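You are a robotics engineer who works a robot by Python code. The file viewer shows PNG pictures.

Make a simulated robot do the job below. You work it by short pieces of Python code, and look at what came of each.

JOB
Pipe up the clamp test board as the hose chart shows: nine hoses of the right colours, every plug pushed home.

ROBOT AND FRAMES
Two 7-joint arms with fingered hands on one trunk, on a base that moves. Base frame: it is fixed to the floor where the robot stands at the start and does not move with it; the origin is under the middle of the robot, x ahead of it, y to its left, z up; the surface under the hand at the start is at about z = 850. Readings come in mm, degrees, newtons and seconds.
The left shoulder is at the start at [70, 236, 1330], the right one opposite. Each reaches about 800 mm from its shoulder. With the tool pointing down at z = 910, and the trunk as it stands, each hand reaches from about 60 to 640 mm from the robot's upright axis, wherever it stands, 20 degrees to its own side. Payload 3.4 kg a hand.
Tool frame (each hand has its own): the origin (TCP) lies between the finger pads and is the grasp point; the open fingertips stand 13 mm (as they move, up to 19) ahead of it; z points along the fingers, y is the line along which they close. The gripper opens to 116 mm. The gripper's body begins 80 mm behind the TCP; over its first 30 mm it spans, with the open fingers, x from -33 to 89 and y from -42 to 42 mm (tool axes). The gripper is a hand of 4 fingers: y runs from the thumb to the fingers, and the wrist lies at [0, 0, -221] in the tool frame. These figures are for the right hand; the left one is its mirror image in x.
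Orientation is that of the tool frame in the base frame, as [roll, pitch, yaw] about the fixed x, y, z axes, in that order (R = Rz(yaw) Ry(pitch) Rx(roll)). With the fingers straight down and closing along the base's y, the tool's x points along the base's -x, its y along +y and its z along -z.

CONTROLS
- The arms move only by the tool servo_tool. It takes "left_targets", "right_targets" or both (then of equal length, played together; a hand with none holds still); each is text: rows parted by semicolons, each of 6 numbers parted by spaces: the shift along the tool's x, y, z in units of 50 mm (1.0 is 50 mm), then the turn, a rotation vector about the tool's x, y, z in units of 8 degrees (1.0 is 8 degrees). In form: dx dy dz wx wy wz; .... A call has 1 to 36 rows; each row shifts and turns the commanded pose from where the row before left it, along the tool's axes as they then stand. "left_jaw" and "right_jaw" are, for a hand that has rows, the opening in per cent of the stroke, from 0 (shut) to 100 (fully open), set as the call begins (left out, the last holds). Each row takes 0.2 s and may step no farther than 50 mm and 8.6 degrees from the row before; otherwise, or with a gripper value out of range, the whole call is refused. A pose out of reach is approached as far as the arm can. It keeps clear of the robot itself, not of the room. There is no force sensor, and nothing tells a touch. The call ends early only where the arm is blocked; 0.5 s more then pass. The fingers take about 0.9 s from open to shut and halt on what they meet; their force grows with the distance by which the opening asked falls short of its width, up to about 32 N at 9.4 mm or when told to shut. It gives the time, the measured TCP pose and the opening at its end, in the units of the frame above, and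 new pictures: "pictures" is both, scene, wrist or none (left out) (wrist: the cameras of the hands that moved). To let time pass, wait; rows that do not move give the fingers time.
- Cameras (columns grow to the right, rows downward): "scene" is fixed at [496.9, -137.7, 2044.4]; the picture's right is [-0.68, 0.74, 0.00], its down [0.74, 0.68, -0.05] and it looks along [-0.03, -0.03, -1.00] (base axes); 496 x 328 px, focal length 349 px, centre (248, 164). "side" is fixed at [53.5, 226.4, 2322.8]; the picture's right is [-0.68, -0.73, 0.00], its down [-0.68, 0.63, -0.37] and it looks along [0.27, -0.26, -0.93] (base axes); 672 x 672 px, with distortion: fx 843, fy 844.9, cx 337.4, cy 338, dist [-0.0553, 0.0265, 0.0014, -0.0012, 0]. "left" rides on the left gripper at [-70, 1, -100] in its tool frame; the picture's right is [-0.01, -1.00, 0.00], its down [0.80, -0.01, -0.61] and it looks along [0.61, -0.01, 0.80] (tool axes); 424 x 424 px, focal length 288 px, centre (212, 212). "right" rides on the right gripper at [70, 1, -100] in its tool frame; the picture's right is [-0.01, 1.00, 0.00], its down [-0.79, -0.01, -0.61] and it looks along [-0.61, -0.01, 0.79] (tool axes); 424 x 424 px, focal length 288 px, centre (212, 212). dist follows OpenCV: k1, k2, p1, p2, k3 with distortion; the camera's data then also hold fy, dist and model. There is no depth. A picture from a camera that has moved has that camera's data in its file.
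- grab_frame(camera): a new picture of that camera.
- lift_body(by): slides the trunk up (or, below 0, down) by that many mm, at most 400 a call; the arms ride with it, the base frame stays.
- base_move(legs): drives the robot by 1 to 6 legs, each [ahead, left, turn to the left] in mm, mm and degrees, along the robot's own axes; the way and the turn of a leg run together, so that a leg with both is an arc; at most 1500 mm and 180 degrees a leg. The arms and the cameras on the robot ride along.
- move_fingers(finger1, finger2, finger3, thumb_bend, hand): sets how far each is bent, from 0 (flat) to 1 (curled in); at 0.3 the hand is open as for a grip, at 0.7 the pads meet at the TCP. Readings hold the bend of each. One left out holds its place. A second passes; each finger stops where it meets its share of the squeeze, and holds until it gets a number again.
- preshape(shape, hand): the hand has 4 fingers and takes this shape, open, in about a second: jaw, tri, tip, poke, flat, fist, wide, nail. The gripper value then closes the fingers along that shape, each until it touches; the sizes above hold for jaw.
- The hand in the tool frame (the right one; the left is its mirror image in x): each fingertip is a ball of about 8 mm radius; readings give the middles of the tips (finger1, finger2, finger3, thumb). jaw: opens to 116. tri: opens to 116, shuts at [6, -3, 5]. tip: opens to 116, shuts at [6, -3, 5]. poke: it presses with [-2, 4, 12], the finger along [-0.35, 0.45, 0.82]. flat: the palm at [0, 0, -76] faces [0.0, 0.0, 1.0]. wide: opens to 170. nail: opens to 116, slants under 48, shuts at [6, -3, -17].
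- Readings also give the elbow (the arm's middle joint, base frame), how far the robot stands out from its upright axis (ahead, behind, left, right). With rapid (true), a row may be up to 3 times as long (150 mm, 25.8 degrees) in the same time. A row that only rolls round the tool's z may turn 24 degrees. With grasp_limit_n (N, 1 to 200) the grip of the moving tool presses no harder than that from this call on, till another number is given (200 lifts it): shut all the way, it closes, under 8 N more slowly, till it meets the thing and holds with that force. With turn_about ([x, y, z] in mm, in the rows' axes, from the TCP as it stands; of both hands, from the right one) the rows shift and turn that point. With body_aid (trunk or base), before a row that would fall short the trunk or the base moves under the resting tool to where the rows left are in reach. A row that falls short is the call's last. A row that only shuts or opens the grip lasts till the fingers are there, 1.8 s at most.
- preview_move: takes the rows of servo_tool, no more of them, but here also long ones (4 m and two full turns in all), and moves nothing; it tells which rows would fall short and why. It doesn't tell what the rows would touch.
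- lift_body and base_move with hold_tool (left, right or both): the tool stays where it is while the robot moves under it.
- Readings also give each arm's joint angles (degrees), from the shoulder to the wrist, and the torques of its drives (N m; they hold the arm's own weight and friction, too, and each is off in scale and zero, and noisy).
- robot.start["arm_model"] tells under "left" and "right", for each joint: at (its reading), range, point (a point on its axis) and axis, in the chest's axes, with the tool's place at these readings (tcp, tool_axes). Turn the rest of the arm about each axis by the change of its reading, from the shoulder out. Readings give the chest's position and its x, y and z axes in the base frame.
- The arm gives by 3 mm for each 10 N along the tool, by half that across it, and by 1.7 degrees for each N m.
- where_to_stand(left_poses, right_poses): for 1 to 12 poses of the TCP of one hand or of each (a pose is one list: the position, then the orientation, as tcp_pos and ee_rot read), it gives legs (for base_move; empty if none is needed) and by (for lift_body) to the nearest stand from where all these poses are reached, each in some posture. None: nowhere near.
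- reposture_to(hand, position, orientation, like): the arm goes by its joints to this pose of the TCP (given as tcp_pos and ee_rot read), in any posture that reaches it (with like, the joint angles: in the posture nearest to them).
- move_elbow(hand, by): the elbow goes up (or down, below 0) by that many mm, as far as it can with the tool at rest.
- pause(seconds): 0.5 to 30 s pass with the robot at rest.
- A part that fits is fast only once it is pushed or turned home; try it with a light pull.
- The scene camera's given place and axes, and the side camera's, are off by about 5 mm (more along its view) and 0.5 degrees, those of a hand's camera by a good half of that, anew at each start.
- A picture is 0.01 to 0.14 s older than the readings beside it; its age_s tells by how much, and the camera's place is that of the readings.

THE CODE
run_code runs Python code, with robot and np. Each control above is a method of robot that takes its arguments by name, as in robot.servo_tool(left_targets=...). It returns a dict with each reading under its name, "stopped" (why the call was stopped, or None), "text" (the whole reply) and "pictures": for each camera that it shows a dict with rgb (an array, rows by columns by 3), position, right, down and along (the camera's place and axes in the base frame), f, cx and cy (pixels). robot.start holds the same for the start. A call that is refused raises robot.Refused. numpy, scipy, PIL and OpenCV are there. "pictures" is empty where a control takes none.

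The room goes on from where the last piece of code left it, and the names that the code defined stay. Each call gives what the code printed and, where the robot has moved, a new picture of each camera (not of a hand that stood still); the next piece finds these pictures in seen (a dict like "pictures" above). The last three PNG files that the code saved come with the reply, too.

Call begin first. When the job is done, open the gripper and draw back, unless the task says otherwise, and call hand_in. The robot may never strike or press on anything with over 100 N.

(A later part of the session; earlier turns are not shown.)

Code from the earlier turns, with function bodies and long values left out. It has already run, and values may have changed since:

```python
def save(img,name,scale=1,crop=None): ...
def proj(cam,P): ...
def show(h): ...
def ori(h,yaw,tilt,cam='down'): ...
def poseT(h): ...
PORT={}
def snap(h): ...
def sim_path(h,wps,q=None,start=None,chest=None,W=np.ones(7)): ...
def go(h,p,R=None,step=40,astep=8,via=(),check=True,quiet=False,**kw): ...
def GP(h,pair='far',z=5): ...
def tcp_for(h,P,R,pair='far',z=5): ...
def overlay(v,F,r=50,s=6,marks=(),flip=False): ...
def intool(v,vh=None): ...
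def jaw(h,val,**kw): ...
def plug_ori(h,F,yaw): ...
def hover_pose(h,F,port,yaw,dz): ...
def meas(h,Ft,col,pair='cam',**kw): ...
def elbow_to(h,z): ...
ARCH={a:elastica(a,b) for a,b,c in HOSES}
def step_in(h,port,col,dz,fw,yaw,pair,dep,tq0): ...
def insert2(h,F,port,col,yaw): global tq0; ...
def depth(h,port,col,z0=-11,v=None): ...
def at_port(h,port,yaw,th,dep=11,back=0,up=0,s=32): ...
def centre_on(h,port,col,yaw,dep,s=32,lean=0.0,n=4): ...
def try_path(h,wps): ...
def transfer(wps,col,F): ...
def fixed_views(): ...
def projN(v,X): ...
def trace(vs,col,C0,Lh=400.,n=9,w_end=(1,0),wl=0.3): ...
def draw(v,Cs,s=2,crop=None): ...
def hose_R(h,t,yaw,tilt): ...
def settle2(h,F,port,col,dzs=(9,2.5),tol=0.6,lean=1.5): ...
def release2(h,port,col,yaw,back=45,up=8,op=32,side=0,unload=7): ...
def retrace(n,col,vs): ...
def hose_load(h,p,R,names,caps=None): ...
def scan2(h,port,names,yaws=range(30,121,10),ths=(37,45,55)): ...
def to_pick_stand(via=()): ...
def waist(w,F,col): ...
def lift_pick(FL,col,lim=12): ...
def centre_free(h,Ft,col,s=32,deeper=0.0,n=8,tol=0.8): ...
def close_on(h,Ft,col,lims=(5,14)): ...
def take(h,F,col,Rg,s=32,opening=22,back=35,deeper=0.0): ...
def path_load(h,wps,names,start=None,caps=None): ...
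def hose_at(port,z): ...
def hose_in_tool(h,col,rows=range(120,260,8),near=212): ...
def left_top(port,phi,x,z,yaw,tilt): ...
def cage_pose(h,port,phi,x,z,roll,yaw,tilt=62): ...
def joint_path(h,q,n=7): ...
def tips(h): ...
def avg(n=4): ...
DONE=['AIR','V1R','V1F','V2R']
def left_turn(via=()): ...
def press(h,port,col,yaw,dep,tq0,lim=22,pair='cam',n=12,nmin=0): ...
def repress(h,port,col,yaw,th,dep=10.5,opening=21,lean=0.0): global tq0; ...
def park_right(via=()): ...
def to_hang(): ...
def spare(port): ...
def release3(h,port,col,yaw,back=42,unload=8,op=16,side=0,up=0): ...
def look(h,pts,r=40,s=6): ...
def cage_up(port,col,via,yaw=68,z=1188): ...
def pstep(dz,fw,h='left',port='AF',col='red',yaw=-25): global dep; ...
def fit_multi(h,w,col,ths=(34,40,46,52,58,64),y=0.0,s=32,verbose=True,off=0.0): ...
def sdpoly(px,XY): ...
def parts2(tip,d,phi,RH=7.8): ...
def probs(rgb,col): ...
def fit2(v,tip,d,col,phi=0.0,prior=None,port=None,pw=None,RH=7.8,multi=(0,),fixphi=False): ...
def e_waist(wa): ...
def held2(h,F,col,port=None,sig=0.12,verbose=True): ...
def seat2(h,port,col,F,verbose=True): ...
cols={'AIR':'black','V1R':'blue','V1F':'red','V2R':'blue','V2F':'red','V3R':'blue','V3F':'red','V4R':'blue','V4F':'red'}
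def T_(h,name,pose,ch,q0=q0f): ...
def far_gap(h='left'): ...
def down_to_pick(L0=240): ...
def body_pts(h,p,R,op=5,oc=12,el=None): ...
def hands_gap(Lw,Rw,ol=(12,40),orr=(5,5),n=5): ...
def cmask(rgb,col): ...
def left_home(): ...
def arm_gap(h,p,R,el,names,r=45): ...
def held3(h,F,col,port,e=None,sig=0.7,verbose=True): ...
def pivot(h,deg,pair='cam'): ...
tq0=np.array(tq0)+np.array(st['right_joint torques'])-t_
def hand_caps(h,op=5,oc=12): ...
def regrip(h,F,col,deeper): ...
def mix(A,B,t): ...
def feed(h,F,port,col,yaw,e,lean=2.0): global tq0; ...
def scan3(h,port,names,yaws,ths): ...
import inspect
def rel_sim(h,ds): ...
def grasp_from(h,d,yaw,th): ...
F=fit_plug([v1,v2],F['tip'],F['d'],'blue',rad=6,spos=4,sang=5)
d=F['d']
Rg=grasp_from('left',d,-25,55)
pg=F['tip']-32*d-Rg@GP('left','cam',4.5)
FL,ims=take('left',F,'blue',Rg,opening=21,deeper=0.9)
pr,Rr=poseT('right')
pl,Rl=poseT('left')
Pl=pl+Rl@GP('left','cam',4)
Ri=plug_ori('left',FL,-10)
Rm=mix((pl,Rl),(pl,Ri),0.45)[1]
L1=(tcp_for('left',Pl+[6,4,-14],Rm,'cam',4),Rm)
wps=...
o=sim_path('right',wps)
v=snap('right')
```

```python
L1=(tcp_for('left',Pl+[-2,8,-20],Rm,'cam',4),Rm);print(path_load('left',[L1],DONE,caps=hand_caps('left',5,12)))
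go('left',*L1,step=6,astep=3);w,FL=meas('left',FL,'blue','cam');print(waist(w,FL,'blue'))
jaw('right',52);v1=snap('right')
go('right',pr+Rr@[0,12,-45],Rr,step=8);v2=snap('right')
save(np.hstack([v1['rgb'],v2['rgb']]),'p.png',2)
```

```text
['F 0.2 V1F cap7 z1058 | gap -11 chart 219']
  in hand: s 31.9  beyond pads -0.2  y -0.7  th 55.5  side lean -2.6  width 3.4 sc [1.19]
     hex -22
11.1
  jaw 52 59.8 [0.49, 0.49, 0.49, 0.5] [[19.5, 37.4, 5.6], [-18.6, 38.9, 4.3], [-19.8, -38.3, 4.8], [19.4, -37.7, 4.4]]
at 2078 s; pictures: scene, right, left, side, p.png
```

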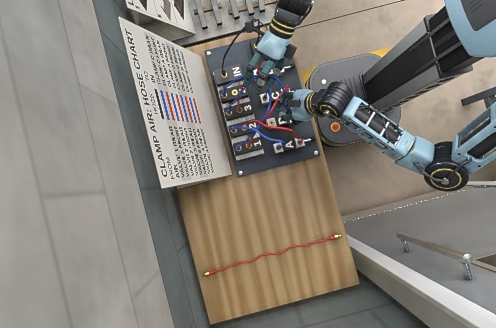

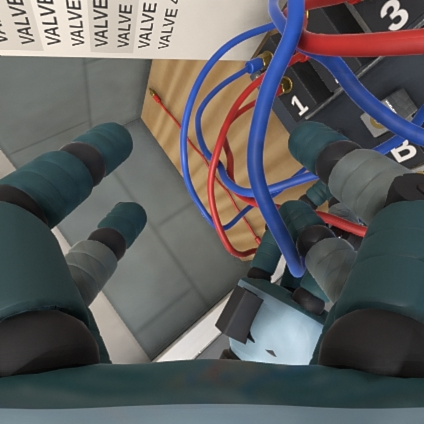

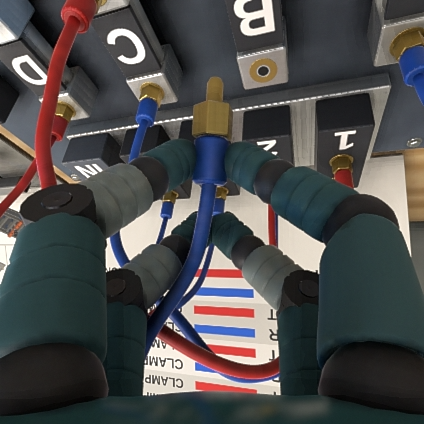

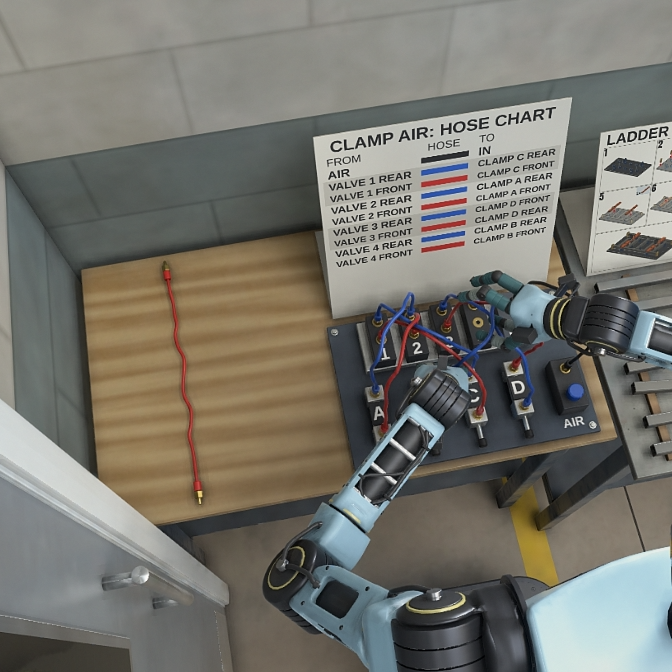

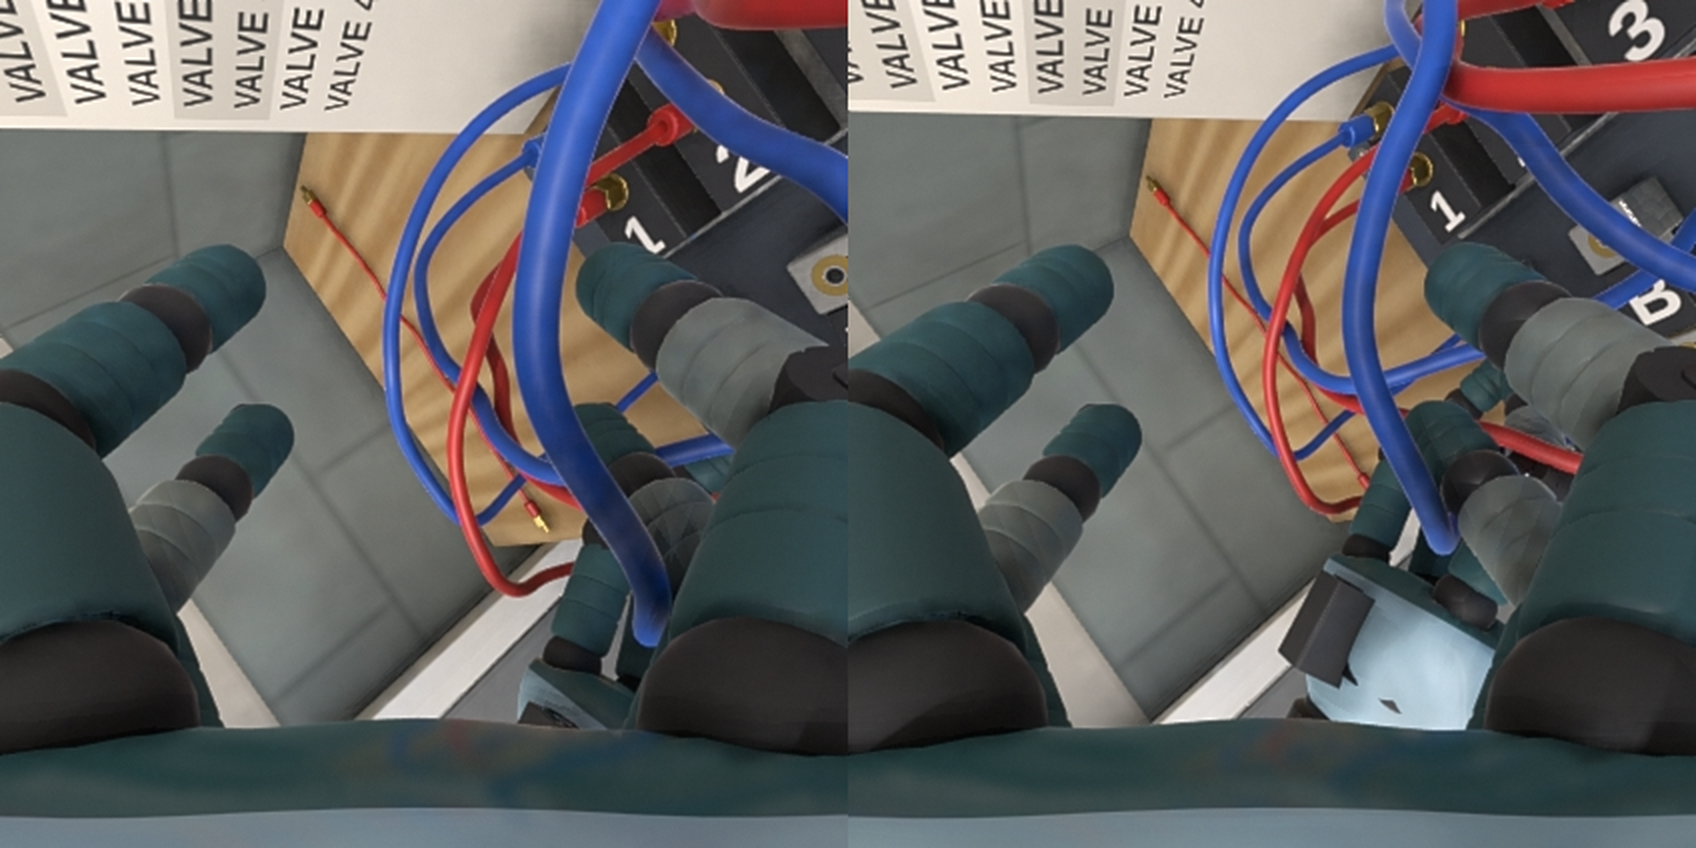

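```python
wps=[(pr+Rr@[0,30,-72],Rr),(pr+Rr@[0,36,-112],Rr)]
print(path_load('right',wps,DONE,caps=hand_caps('right',38,38)))
go('right',*wps[0],step=8);v1=snap('right');go('right',*wps[1],step=10);v2=snap('right');show('right')
w,FL=meas('left',FL,'blue','cam');print(waist(w,FL,'blue'))
save(np.hstack([v1['rgb'],v2['rgb']]),'p.png',2)
```

```text
['F 0.0  cap0 z0 | gap 19 chart 204', 'F 0.0  cap0 z0 | gap 31 chart 226']
right T [ 352.2 -130.2 1156.2] x [0.66, -0.73, -0.16] z [0.49, 0.59, -0.64] w 60.3 q [48.0, 42.3, -68.2, 113.5, -135.6, 45.5, 31.4] elb [  81.9 -521.1 1294. ]
  in hand: s 31.6  beyond pads -1.2  y -0.5  th 53.8  side lean -2.3  width 3.4 sc [1.16]
     hex -25
11.0
at 2081 s; pictures: scene, right, side, p.png
```

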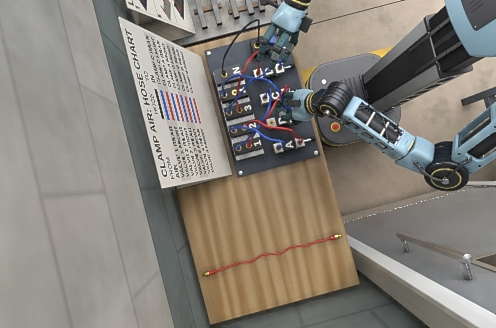

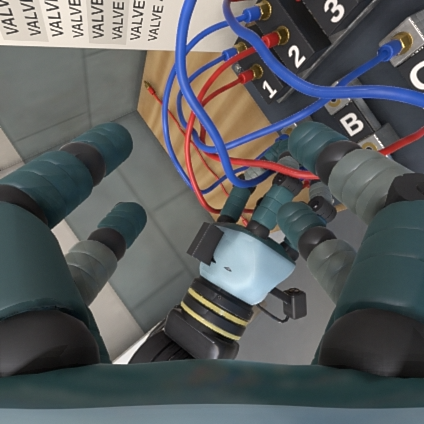

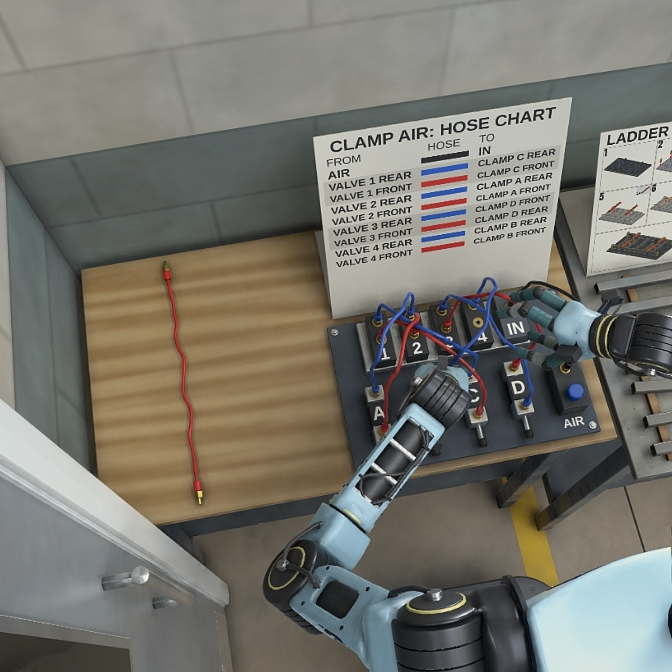

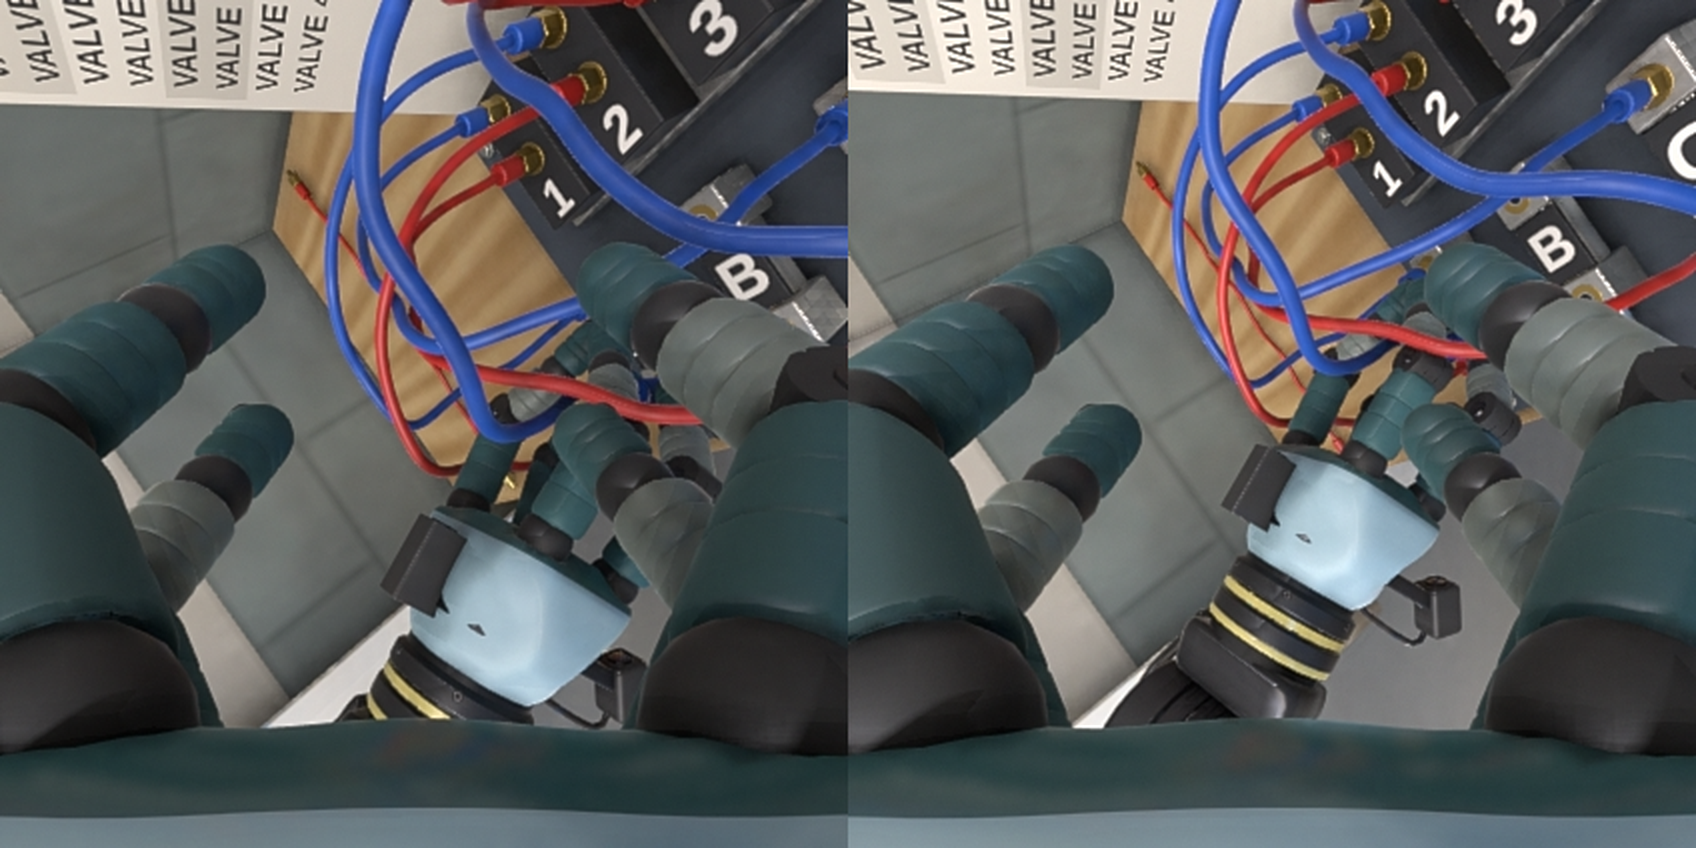

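```python
go('right',pr+Rr@[0,36,-112]+[0,-40,30],Rr,step=15)
A=poseT('left');B=hover_pose('left',FL,'BR',-8,14)
PA=A[0]+A[1]@GP('left','cam',4);PB=B[0]+B[1]@GP('left','cam',4);print(PA,PB)
wps=[]
for tp,tz,tr in ((0.15,0.45,0.4),(0.55,0.8,0.8),(1,1,1)):
    R=mix(A,B,tr)[1];P_=PA+(PB-PA)*np.array([tp,max(tp,tz),tz]);wps.append((tcp_for('left',P_,R,'cam',4),R))
print(path_load('left',wps,DONE,caps=hand_caps('left',5,12)))
o=sim_path('left',wps);print([np.round(q).astype(int).tolist() for q,e,_ in o][::2],np.round(o[-1][1]))
ims=[]
for wp in wps[:2]:
    go('left',*wp,step=6,astep=2.5);w,FL=meas('left',FL,'blue','cam');print(waist(w,FL,'blue'));ims.append(snap('right')['rgb'])
show('left');save(np.hstack(ims),'p.png',2)
```

```text
[ 320.9  -18.4 1001.1] [372.   -5.6 939.4]
['F 0.0 V1F cap8 z1053 | gap 1 chart 209', 'F 0.0  cap0 z0 | gap 16 chart 189', 'F 0.0  cap0 z0 | gap 24 chart 166']
[[18, 32, -49, 103, 18, -62, -51], [11, 30, -48, 99, 0, -50, -42], [8, 23, -44, 87, -22, -36, -30]] [ -25.  204. 1178.]
  in hand: s 31.4  beyond pads -1.9  y -0.7  th 54.6  side lean -2.7  width 3.4 sc [1.17]
     hex -23
10.8
  in hand: s 31.8  beyond pads -1.4  y -0.8  th 57.5  side lean -2.8  width 3.5 sc [1.13]
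     hex -19
10.9
left T [359.5  -7.8 967.6] x [0.66, -0.08, 0.75] z [0.73, -0.16, -0.66] w 3.5 q [7.7, 27.7, -46.3, 95.7, -11.1, -43.1, -36.0] elb [ -25.5  224.6 1186.3]
at 2085 s; pictures: scene, right, left, side, p.png
```

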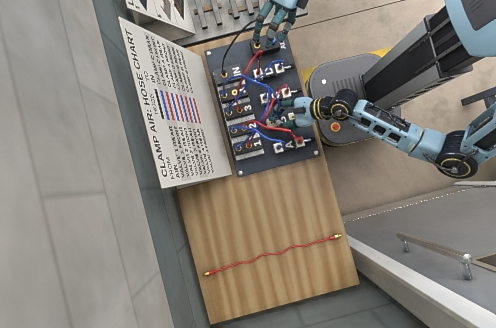

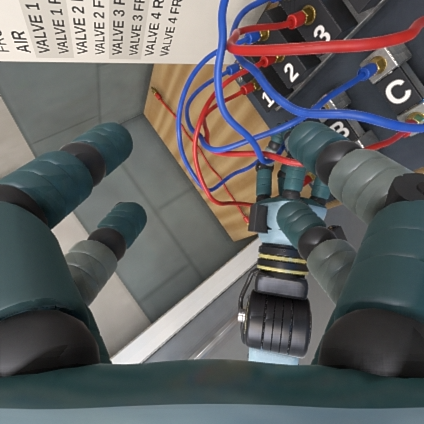

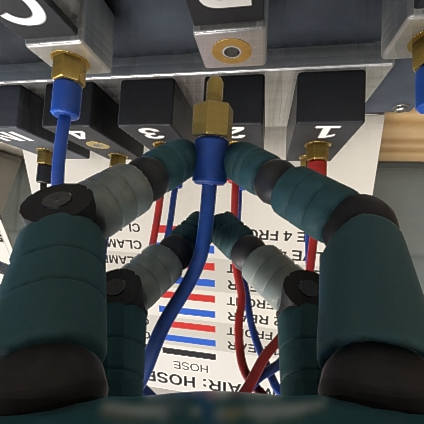

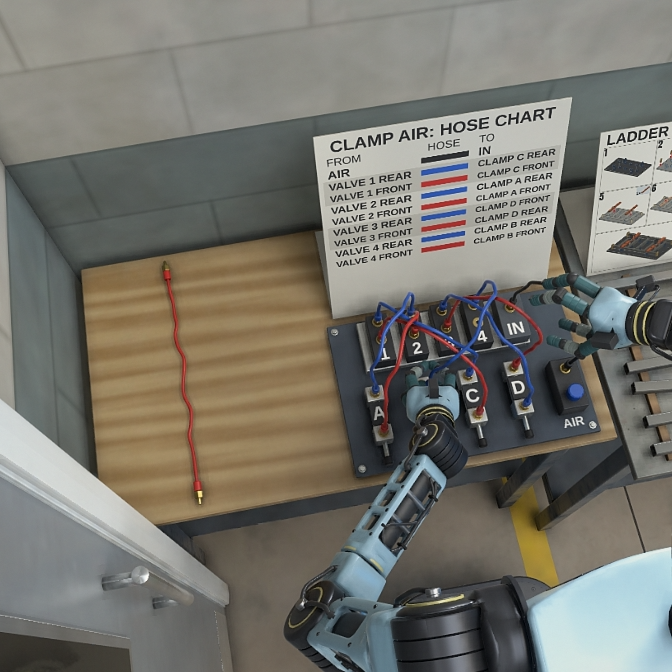

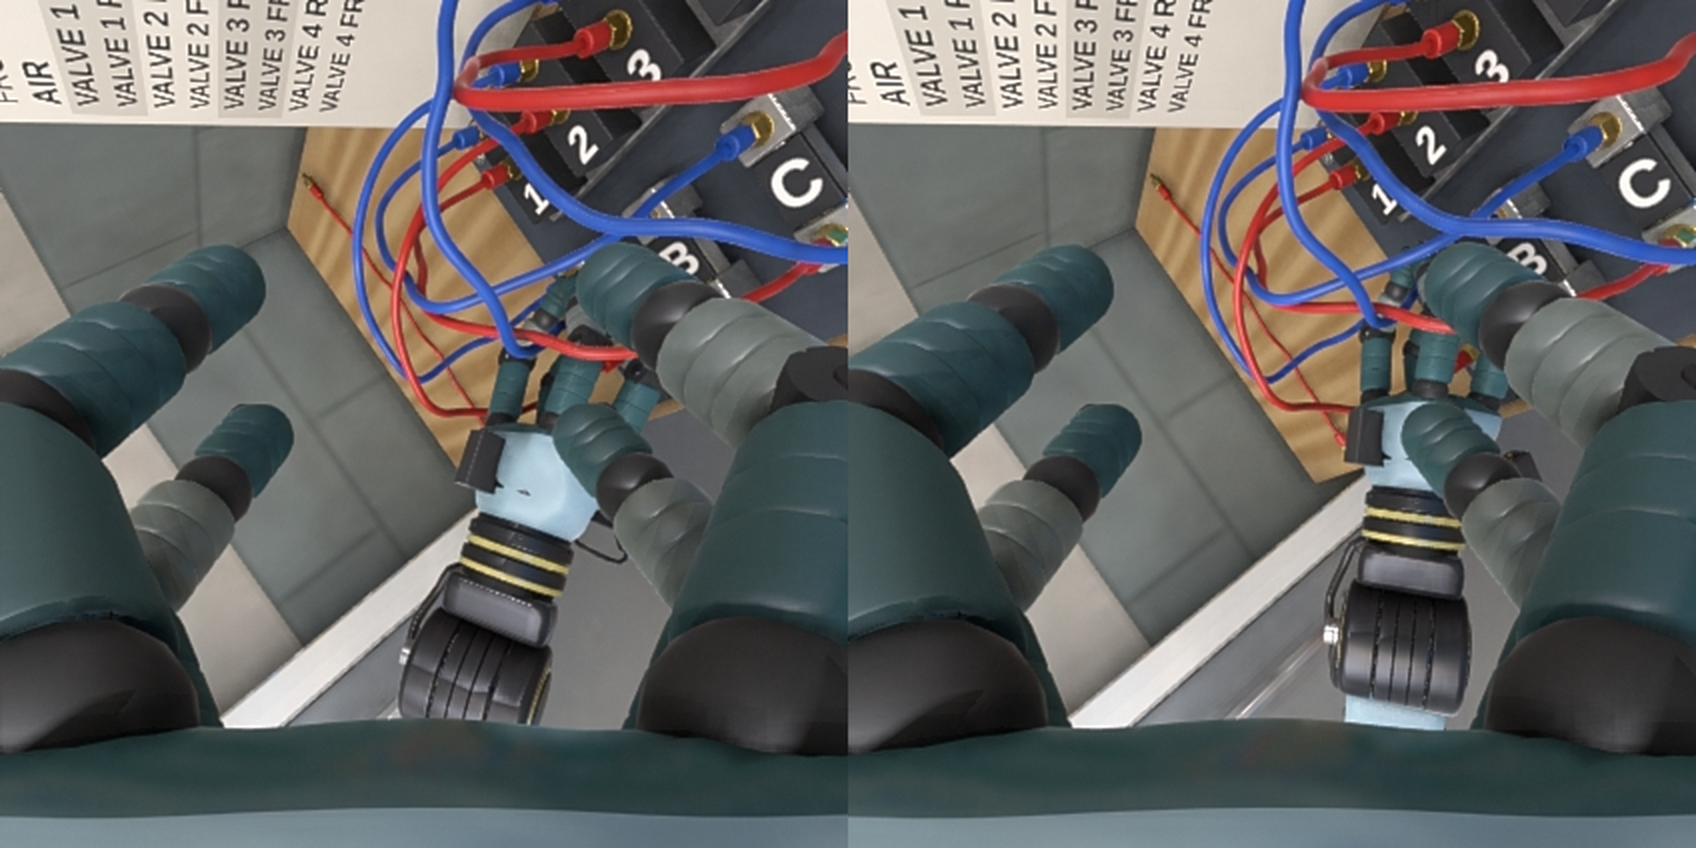

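```python
go('left',*wps[2],step=6,astep=2.5);show('left')
v,FL=held3('left',FL,'blue','BR');print(waist(v,FL,'blue'))
save(overlay(intool(v),FL,90,5,[proj(v,PORT['BR'])],flip=True),'p.png')
```

```text
left T [380.1  -5.7 957. ] x [0.59, -0.04, 0.8] z [0.79, -0.13, -0.59] w 3.5 q [7.0, 22.8, -43.8, 88.2, -21.9, -36.8, -30.3] elb [ -27.2  200.4 1178.2]
ring [-0.7  0.8] tip-port [-0.3 -1.1 13.7] lean [-3.3  0.7]  in hand: s 31.9  beyond pads -0.2  y -0.8  th 57.0  side lean -2.8  width 3.5 sc [1.17]
11.3
at 2087 s; pictures: scene, left, side, p.png
```

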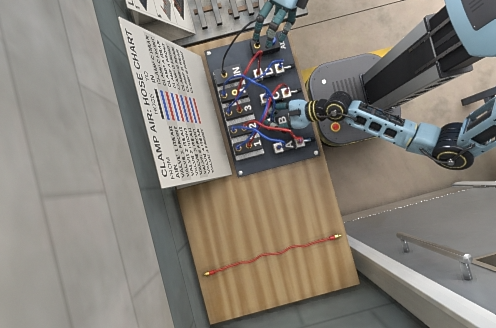

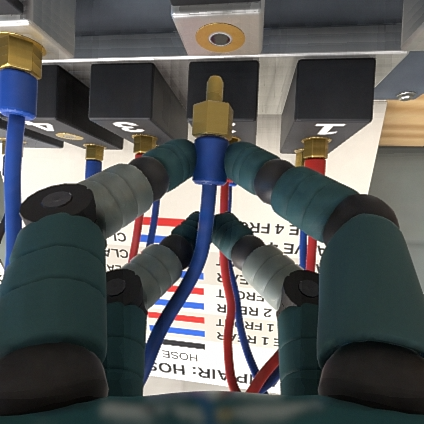

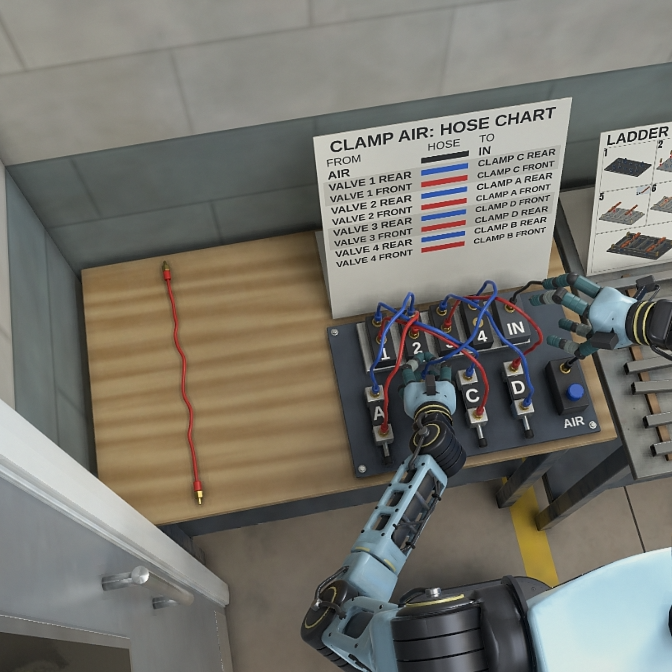

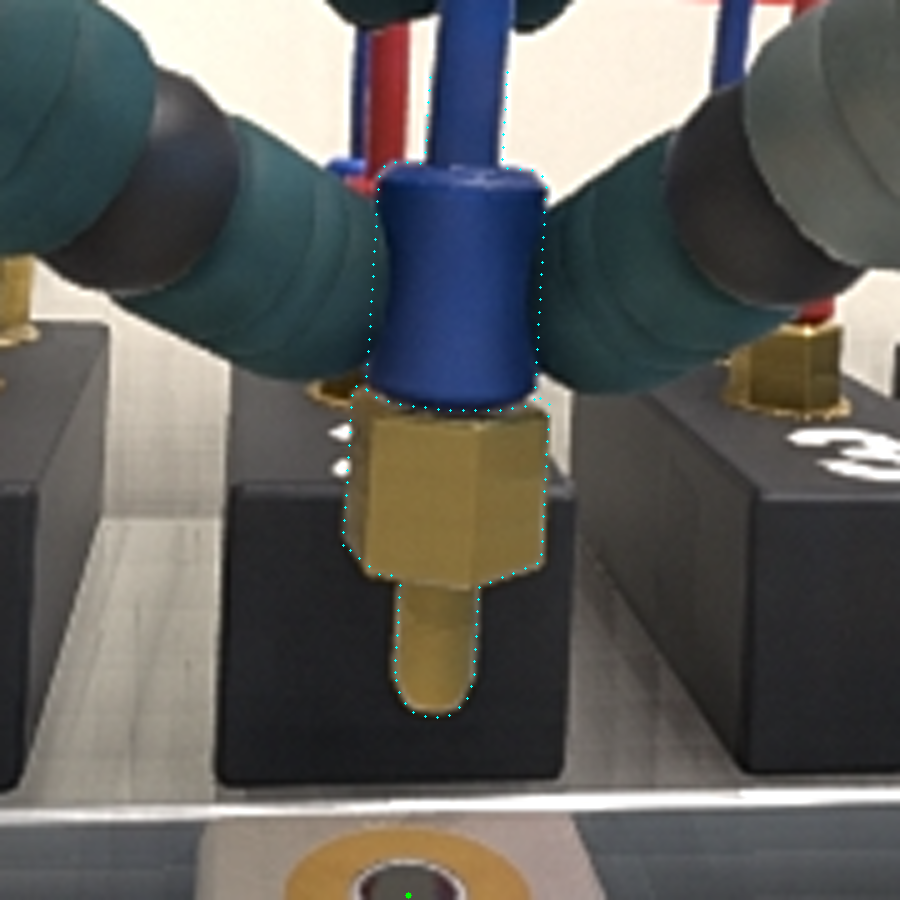

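```python
FL,dep,ims=feed('left',FL,'BR','blue',-8,e=-0.1,lean=2.0)
save(np.hstack(ims[-4:]),'p.png');show('left')
```

```text
ring [-0.7  0.8] tip-port [-0.2 -1.1 13.7] lean [-3.1  0.7]  in hand: s 31.9  beyond pads -0.2  y -0.8  th 56.8  side lean -2.8  width 3.5 sc [1.19]
ring [-1.4  0.1] tip-port [1.6 0.1 6.5] lean [0.2 0.5]  in hand: s 31.8  beyond pads -0.4  y -0.9  th 56.7  side lean -2.8  width 3.5 sc [1.22]
ring [-1.7  0.5] tip-port [1.2 0.  1.6] lean [1.3 0.4]  in hand: s 31.8  beyond pads -0.1  y -0.9  th 55.6  side lean -3.0  width 3.5 sc [1.23]
ring [2.3 0.3] tip-port [-1.9  0.1  3.9] lean [1.1 0.1]  in hand: s 31.8  beyond pads -0.1  y -0.8  th 55.7  side lean -2.8  width 3.5 sc [1.22]
  depth -1.5 F [-4.3  1.2  3.1] gap 22.7   in hand: s 32.0  beyond pads 1.7  y -1.0  th 56.0  side lean -3.0  width 3.5 sc []
  depth 1.6 F [-1.7  1.3  1.6] gap 22.7   in hand: s 32.1  beyond pads 1.9  y -0.7  th 55.8  side lean -2.4  width 3.5 sc []
  depth 3.7 F [-5.1  2.5  6.4] gap 22.7   in hand: s 31.8  beyond pads 2.3  y -1.2  th 56.1  side lean -3.3  width 3.7 sc []
  depth 5.1 F [-4.3  3.   9.1] gap 22.7   in hand: s 31.5  beyond pads 2.8  y -1.6  th 55.7  side lean -4.0  width 3.8 sc []
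left T [375.1  -5.9 938. ] x [0.55, -0.04, 0.84] z [0.83, -0.14, -0.55] w 3.8 q [3.7, 19.4, -40.9, 82.8, -33.6, -29.8, -23.8] elb [ -41.3  188.7 1171.2]
at 2093 s; pictures: scene, left, side, p.png
```

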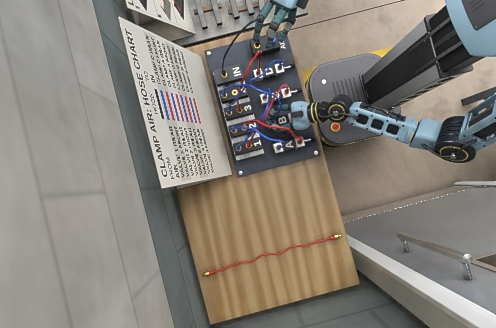

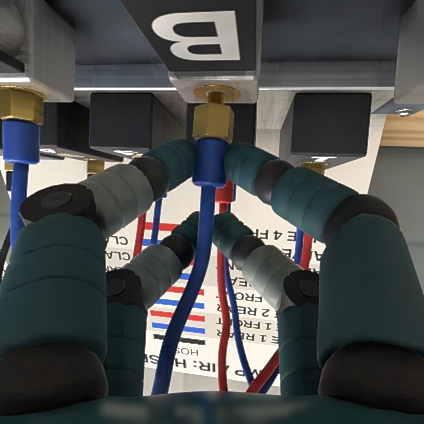

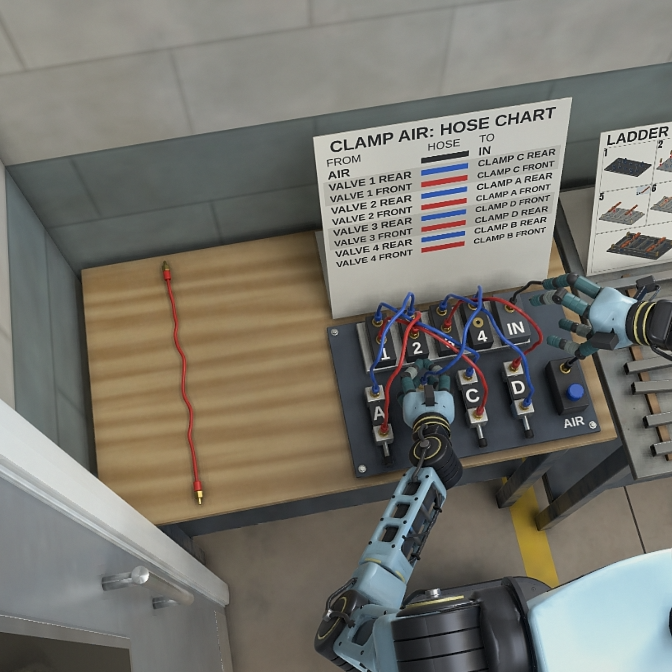

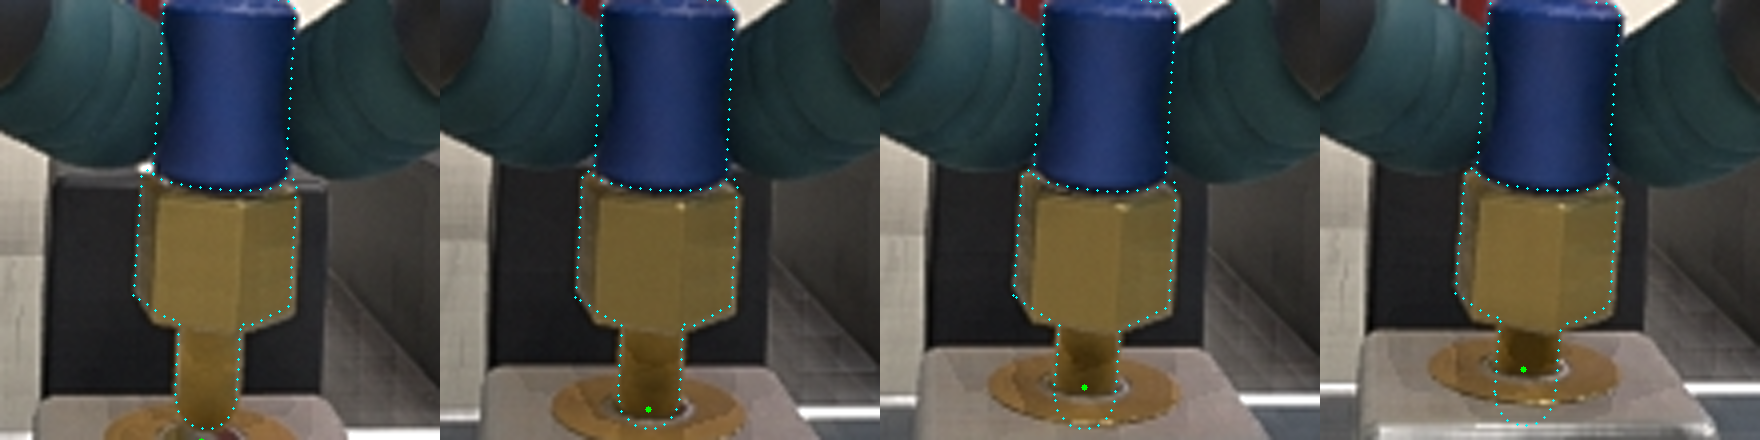

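```python
dep,ims=press('left','BR','blue',-8,dep,tq0)
save(np.hstack(ims[-4:]),'p.png');show('left')
```

```text
depth 6.5 F [-2.6  1.6  9.7] gap 22.1   in hand: s 31.3  beyond pads 1.4  y -1.4  th 56.5  side lean -3.7  width 3.5 sc []
  depth 7.6 F [-5.3  3.1 16.3] gap 22.1   in hand: s 30.9  beyond pads 0.9  y -1.4  th 56.8  side lean -3.7  width 3.5 sc []
  depth 11.3 F [-0.3  1.4  9.7] gap 22.1   in hand: s 30.9  beyond pads -0.6  y -1.0  th 56.8  side lean -3.4  width 3.9 sc []
  depth 10.9 F [-1.9  2.5 15.4] gap 22.1   in hand: s 31.1  beyond pads 2.8  y -0.9  th 56.4  side lean -3.1  width 3.9 sc []
  depth 11.7 F [-2.6  4.6 22.5] gap 22.1   in hand: s 29.7  beyond pads -0.9  y -0.8  th 57.2  side lean -3.1  width 3.8 sc []
  depth 11.0 F [-2.2  3.7 23.4] gap 22.1   in hand: s 28.3  beyond pads 2.0  y -0.6  th 56.6  side lean -2.9  width 3.8 sc []
  depth 11.6 F [-5.6  5.7 27.2] gap 22.1   in hand: s 27.0  beyond pads 0.5  y -0.4  th 57.2  side lean -2.6  width 3.9 sc []
  depth 11.3 F [-1.   4.8 29. ] gap 22.1   in hand: s 26.3  beyond pads 1.3  y -0.6  th 57.1  side lean -2.8  width 4.6 sc []
left T [375.8  -5.9 925.7] x [0.54, -0.04, 0.84] z [0.83, -0.14, -0.54] w 4.6 q [4.2, 17.4, -39.9, 78.4, -36.8, -26.8, -21.8] elb [ -38.3  180.6 1171.5]
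at 2100 s; pictures: scene, left, side, p.png
```

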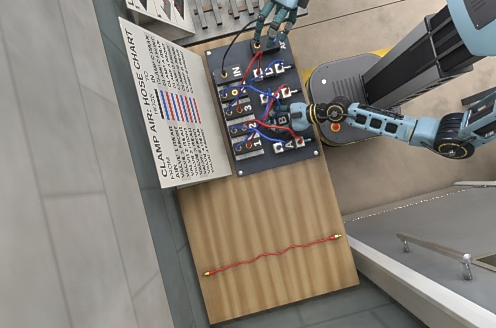

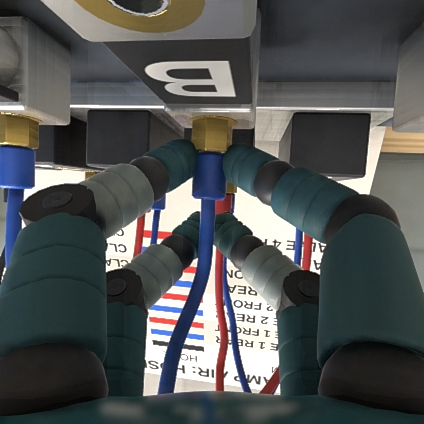

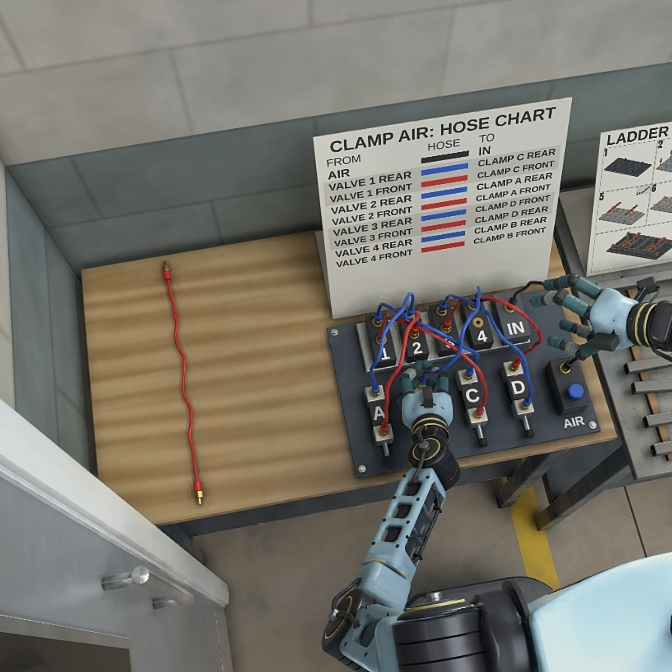

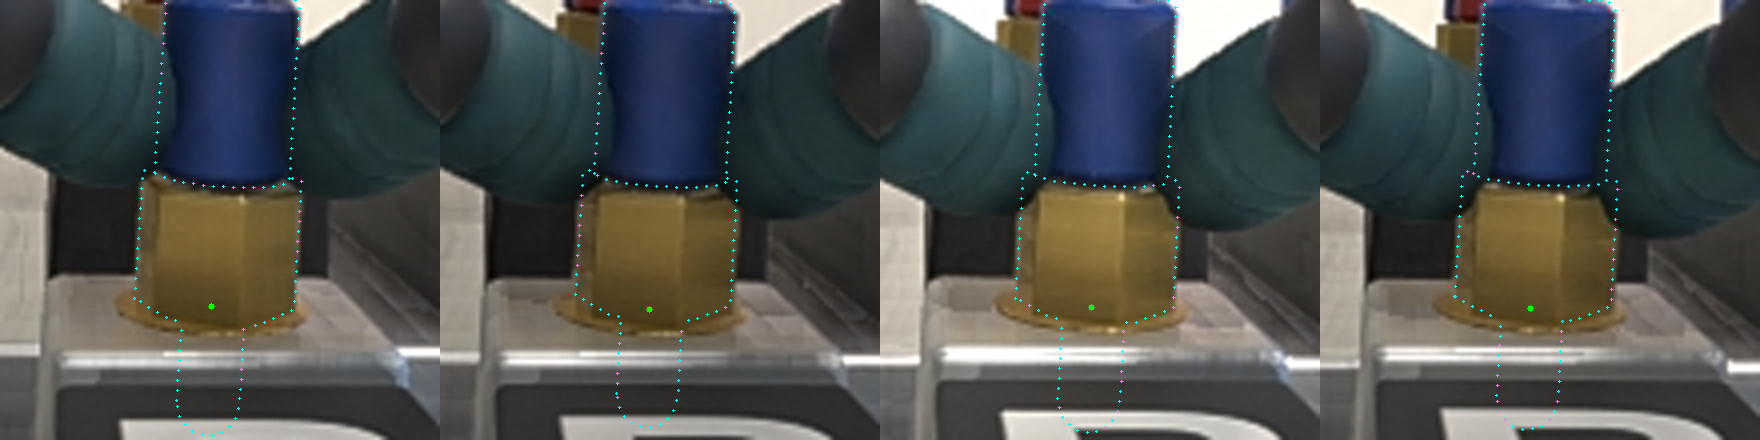

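```python
release3('left','BR','blue',-8,back=40,unload=10,op=16,up=6);show('left')
ims=look('left',[('BR','blue'),('CR','blue'),('AR','blue')],r=35,s=6)
save(np.hstack(ims),'p.png');DONE.append('V4R');print(cols)
```

```text
open [[-18.1, 18.4, 4.9], [18.4, 17.6, 5.4], [18.4, -18.0, 5.5], [-19.0, -17.3, 5.1]]
left T [337.    1.6 937.9] x [0.55, -0.04, 0.84] z [0.83, -0.14, -0.55] w 17.5 q [-3.8, 22.1, -39.5, 90.3, -37.4, -31.0, -22.1] elb [ -76.3  204.6 1172. ]
  (no ring)
BR 11.3
  (no ring)
CR 11.4
  (no ring)
AR 11.4
{'AIR': 'black', 'V1R': 'blue', 'V1F': 'red', 'V2R': 'blue', 'V2F': 'red', 'V3R': 'blue', 'V3F': 'red', 'V4R': 'blue', 'V4F': 'red'}
at 2104 s; pictures: scene, left, side, p.png
```

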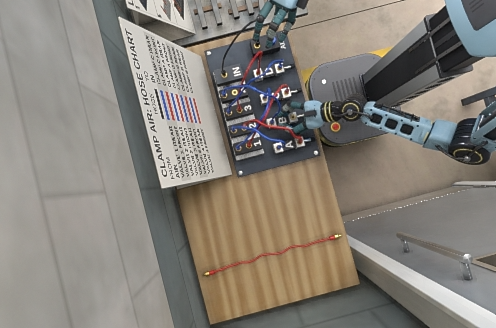

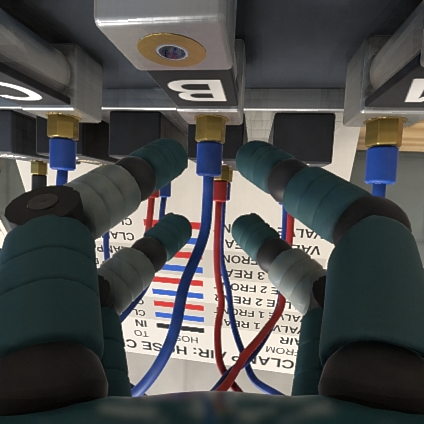

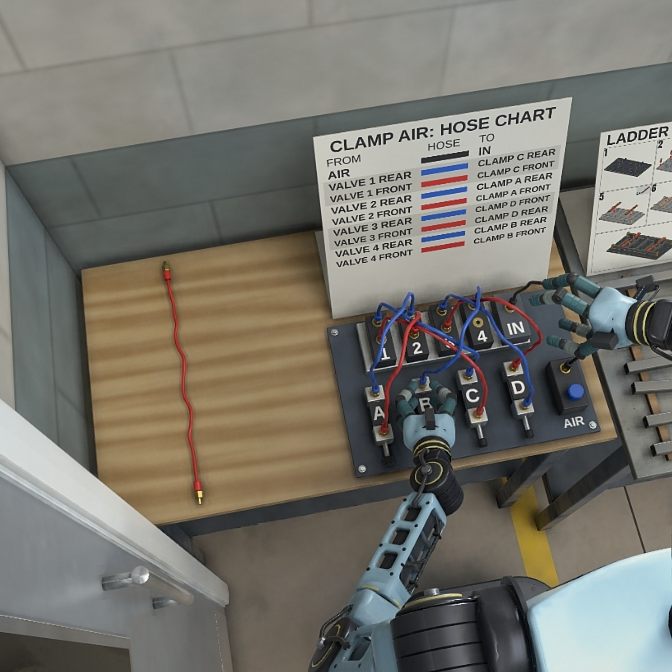

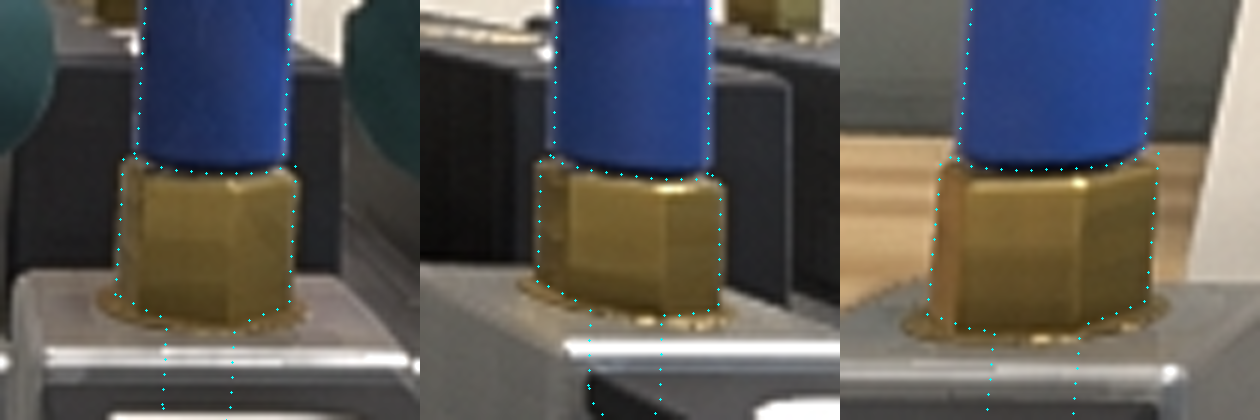

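```python
p,R=poseT('left')
wps=[(p+[-45,6,25],R),([245,10,1020],ori('left',-10,45))]
print(path_load('left',wps,[n for n in DONE if n!='V4R'],caps=hand_caps('left',18,18)))
go('left',*wps[-1],via=wps[:-1],step=15);jaw('left',45);show('left')
vL1=snap('left');vR1=snap('right');a,b=fixed_views()
print(np.round(ARCH['V3R']))
save(np.hstack([vL1['rgb'],vR1['rgb']]),'p.png',2);save(a['rgb'],'q.png',5,crop=(360,265,600,450));save(b['rgb'],'r.png',8,crop=(205,10,325,165))
```

```text
['F 0.0  cap0 z0 | gap 12 chart 209', 'F 0.0  cap0 z0 | gap 28 chart 258']
  jaw 45 51.5 [0.52, 0.52, 0.52, 0.52] [[-18.7, 33.7, 5.1], [19.1, 33.8, 5.2], [18.9, -33.7, 4.7], [-17.4, -33.7, 4.6]]
left T [ 245.3   11.4 1021.3] x [0.69, -0.12, 0.71] z [0.7, -0.12, -0.7] w 51.5 q [-11.6, 38.7, -42.3, 125.4, -16.5, -58.0, -36.5] elb [-105.7  271.7 1206.4]
[[ 498.  -69.  941.]
 [ 497.  -69.  951.]
 [ 497.  -70.  961.]
 [ 495.  -71.  971.]
 [ 493.  -72.  980.]
 [ 490.  -73.  991.]
 [ 486.  -74. 1001.]
 [ 481.  -75. 1011.]
 [ 475.  -76. 1021.]
 [ 469.  -78. 1031.]
 [ 463.  -82. 1039.]
 [ 456.  -86. 1047.]
 [ 449.  -91. 1053.]
 [ 441.  -97. 1058.]
 [ 433. -102. 1062.]
 [ 425. -107. 1065.]
 [ 416. -110. 1067.]
 [ 407. -112. 1068.]
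 [ 397. -114. 1069.]
 [ 389. -117. 1069.]
 [ 380. -121. 1068.]
 [ 373. -126. 1066.]
 [ 366. -132. 1064.]
 [ 359. -138. 1061.]
 [ 352. -144. 1058.]
 [ 345. -149. 1053.]
 [ 338. -152. 1048.]
 [ 331. -154. 1043.]
 [ 324. -155. 1036.]
 [ 318. -157. 1029.]
 [ 313. -158. 1022.]
 [ 309. -161. 1014.]
 [ 307. -164. 1005.]
 [ 305. -167.  996.]
 [ 304. -170.  987.]
 [ 303. -173.  977.]
 [ 302. -175.  967.]
 [ 302. -176.  957.]
 [ 301. -177.  946.]
 [ 300. -177.  936.]
 [ 300. -177.  925.]]
at 2107 s; pictures: scene, left, side, p.png, q.png, r.png
```

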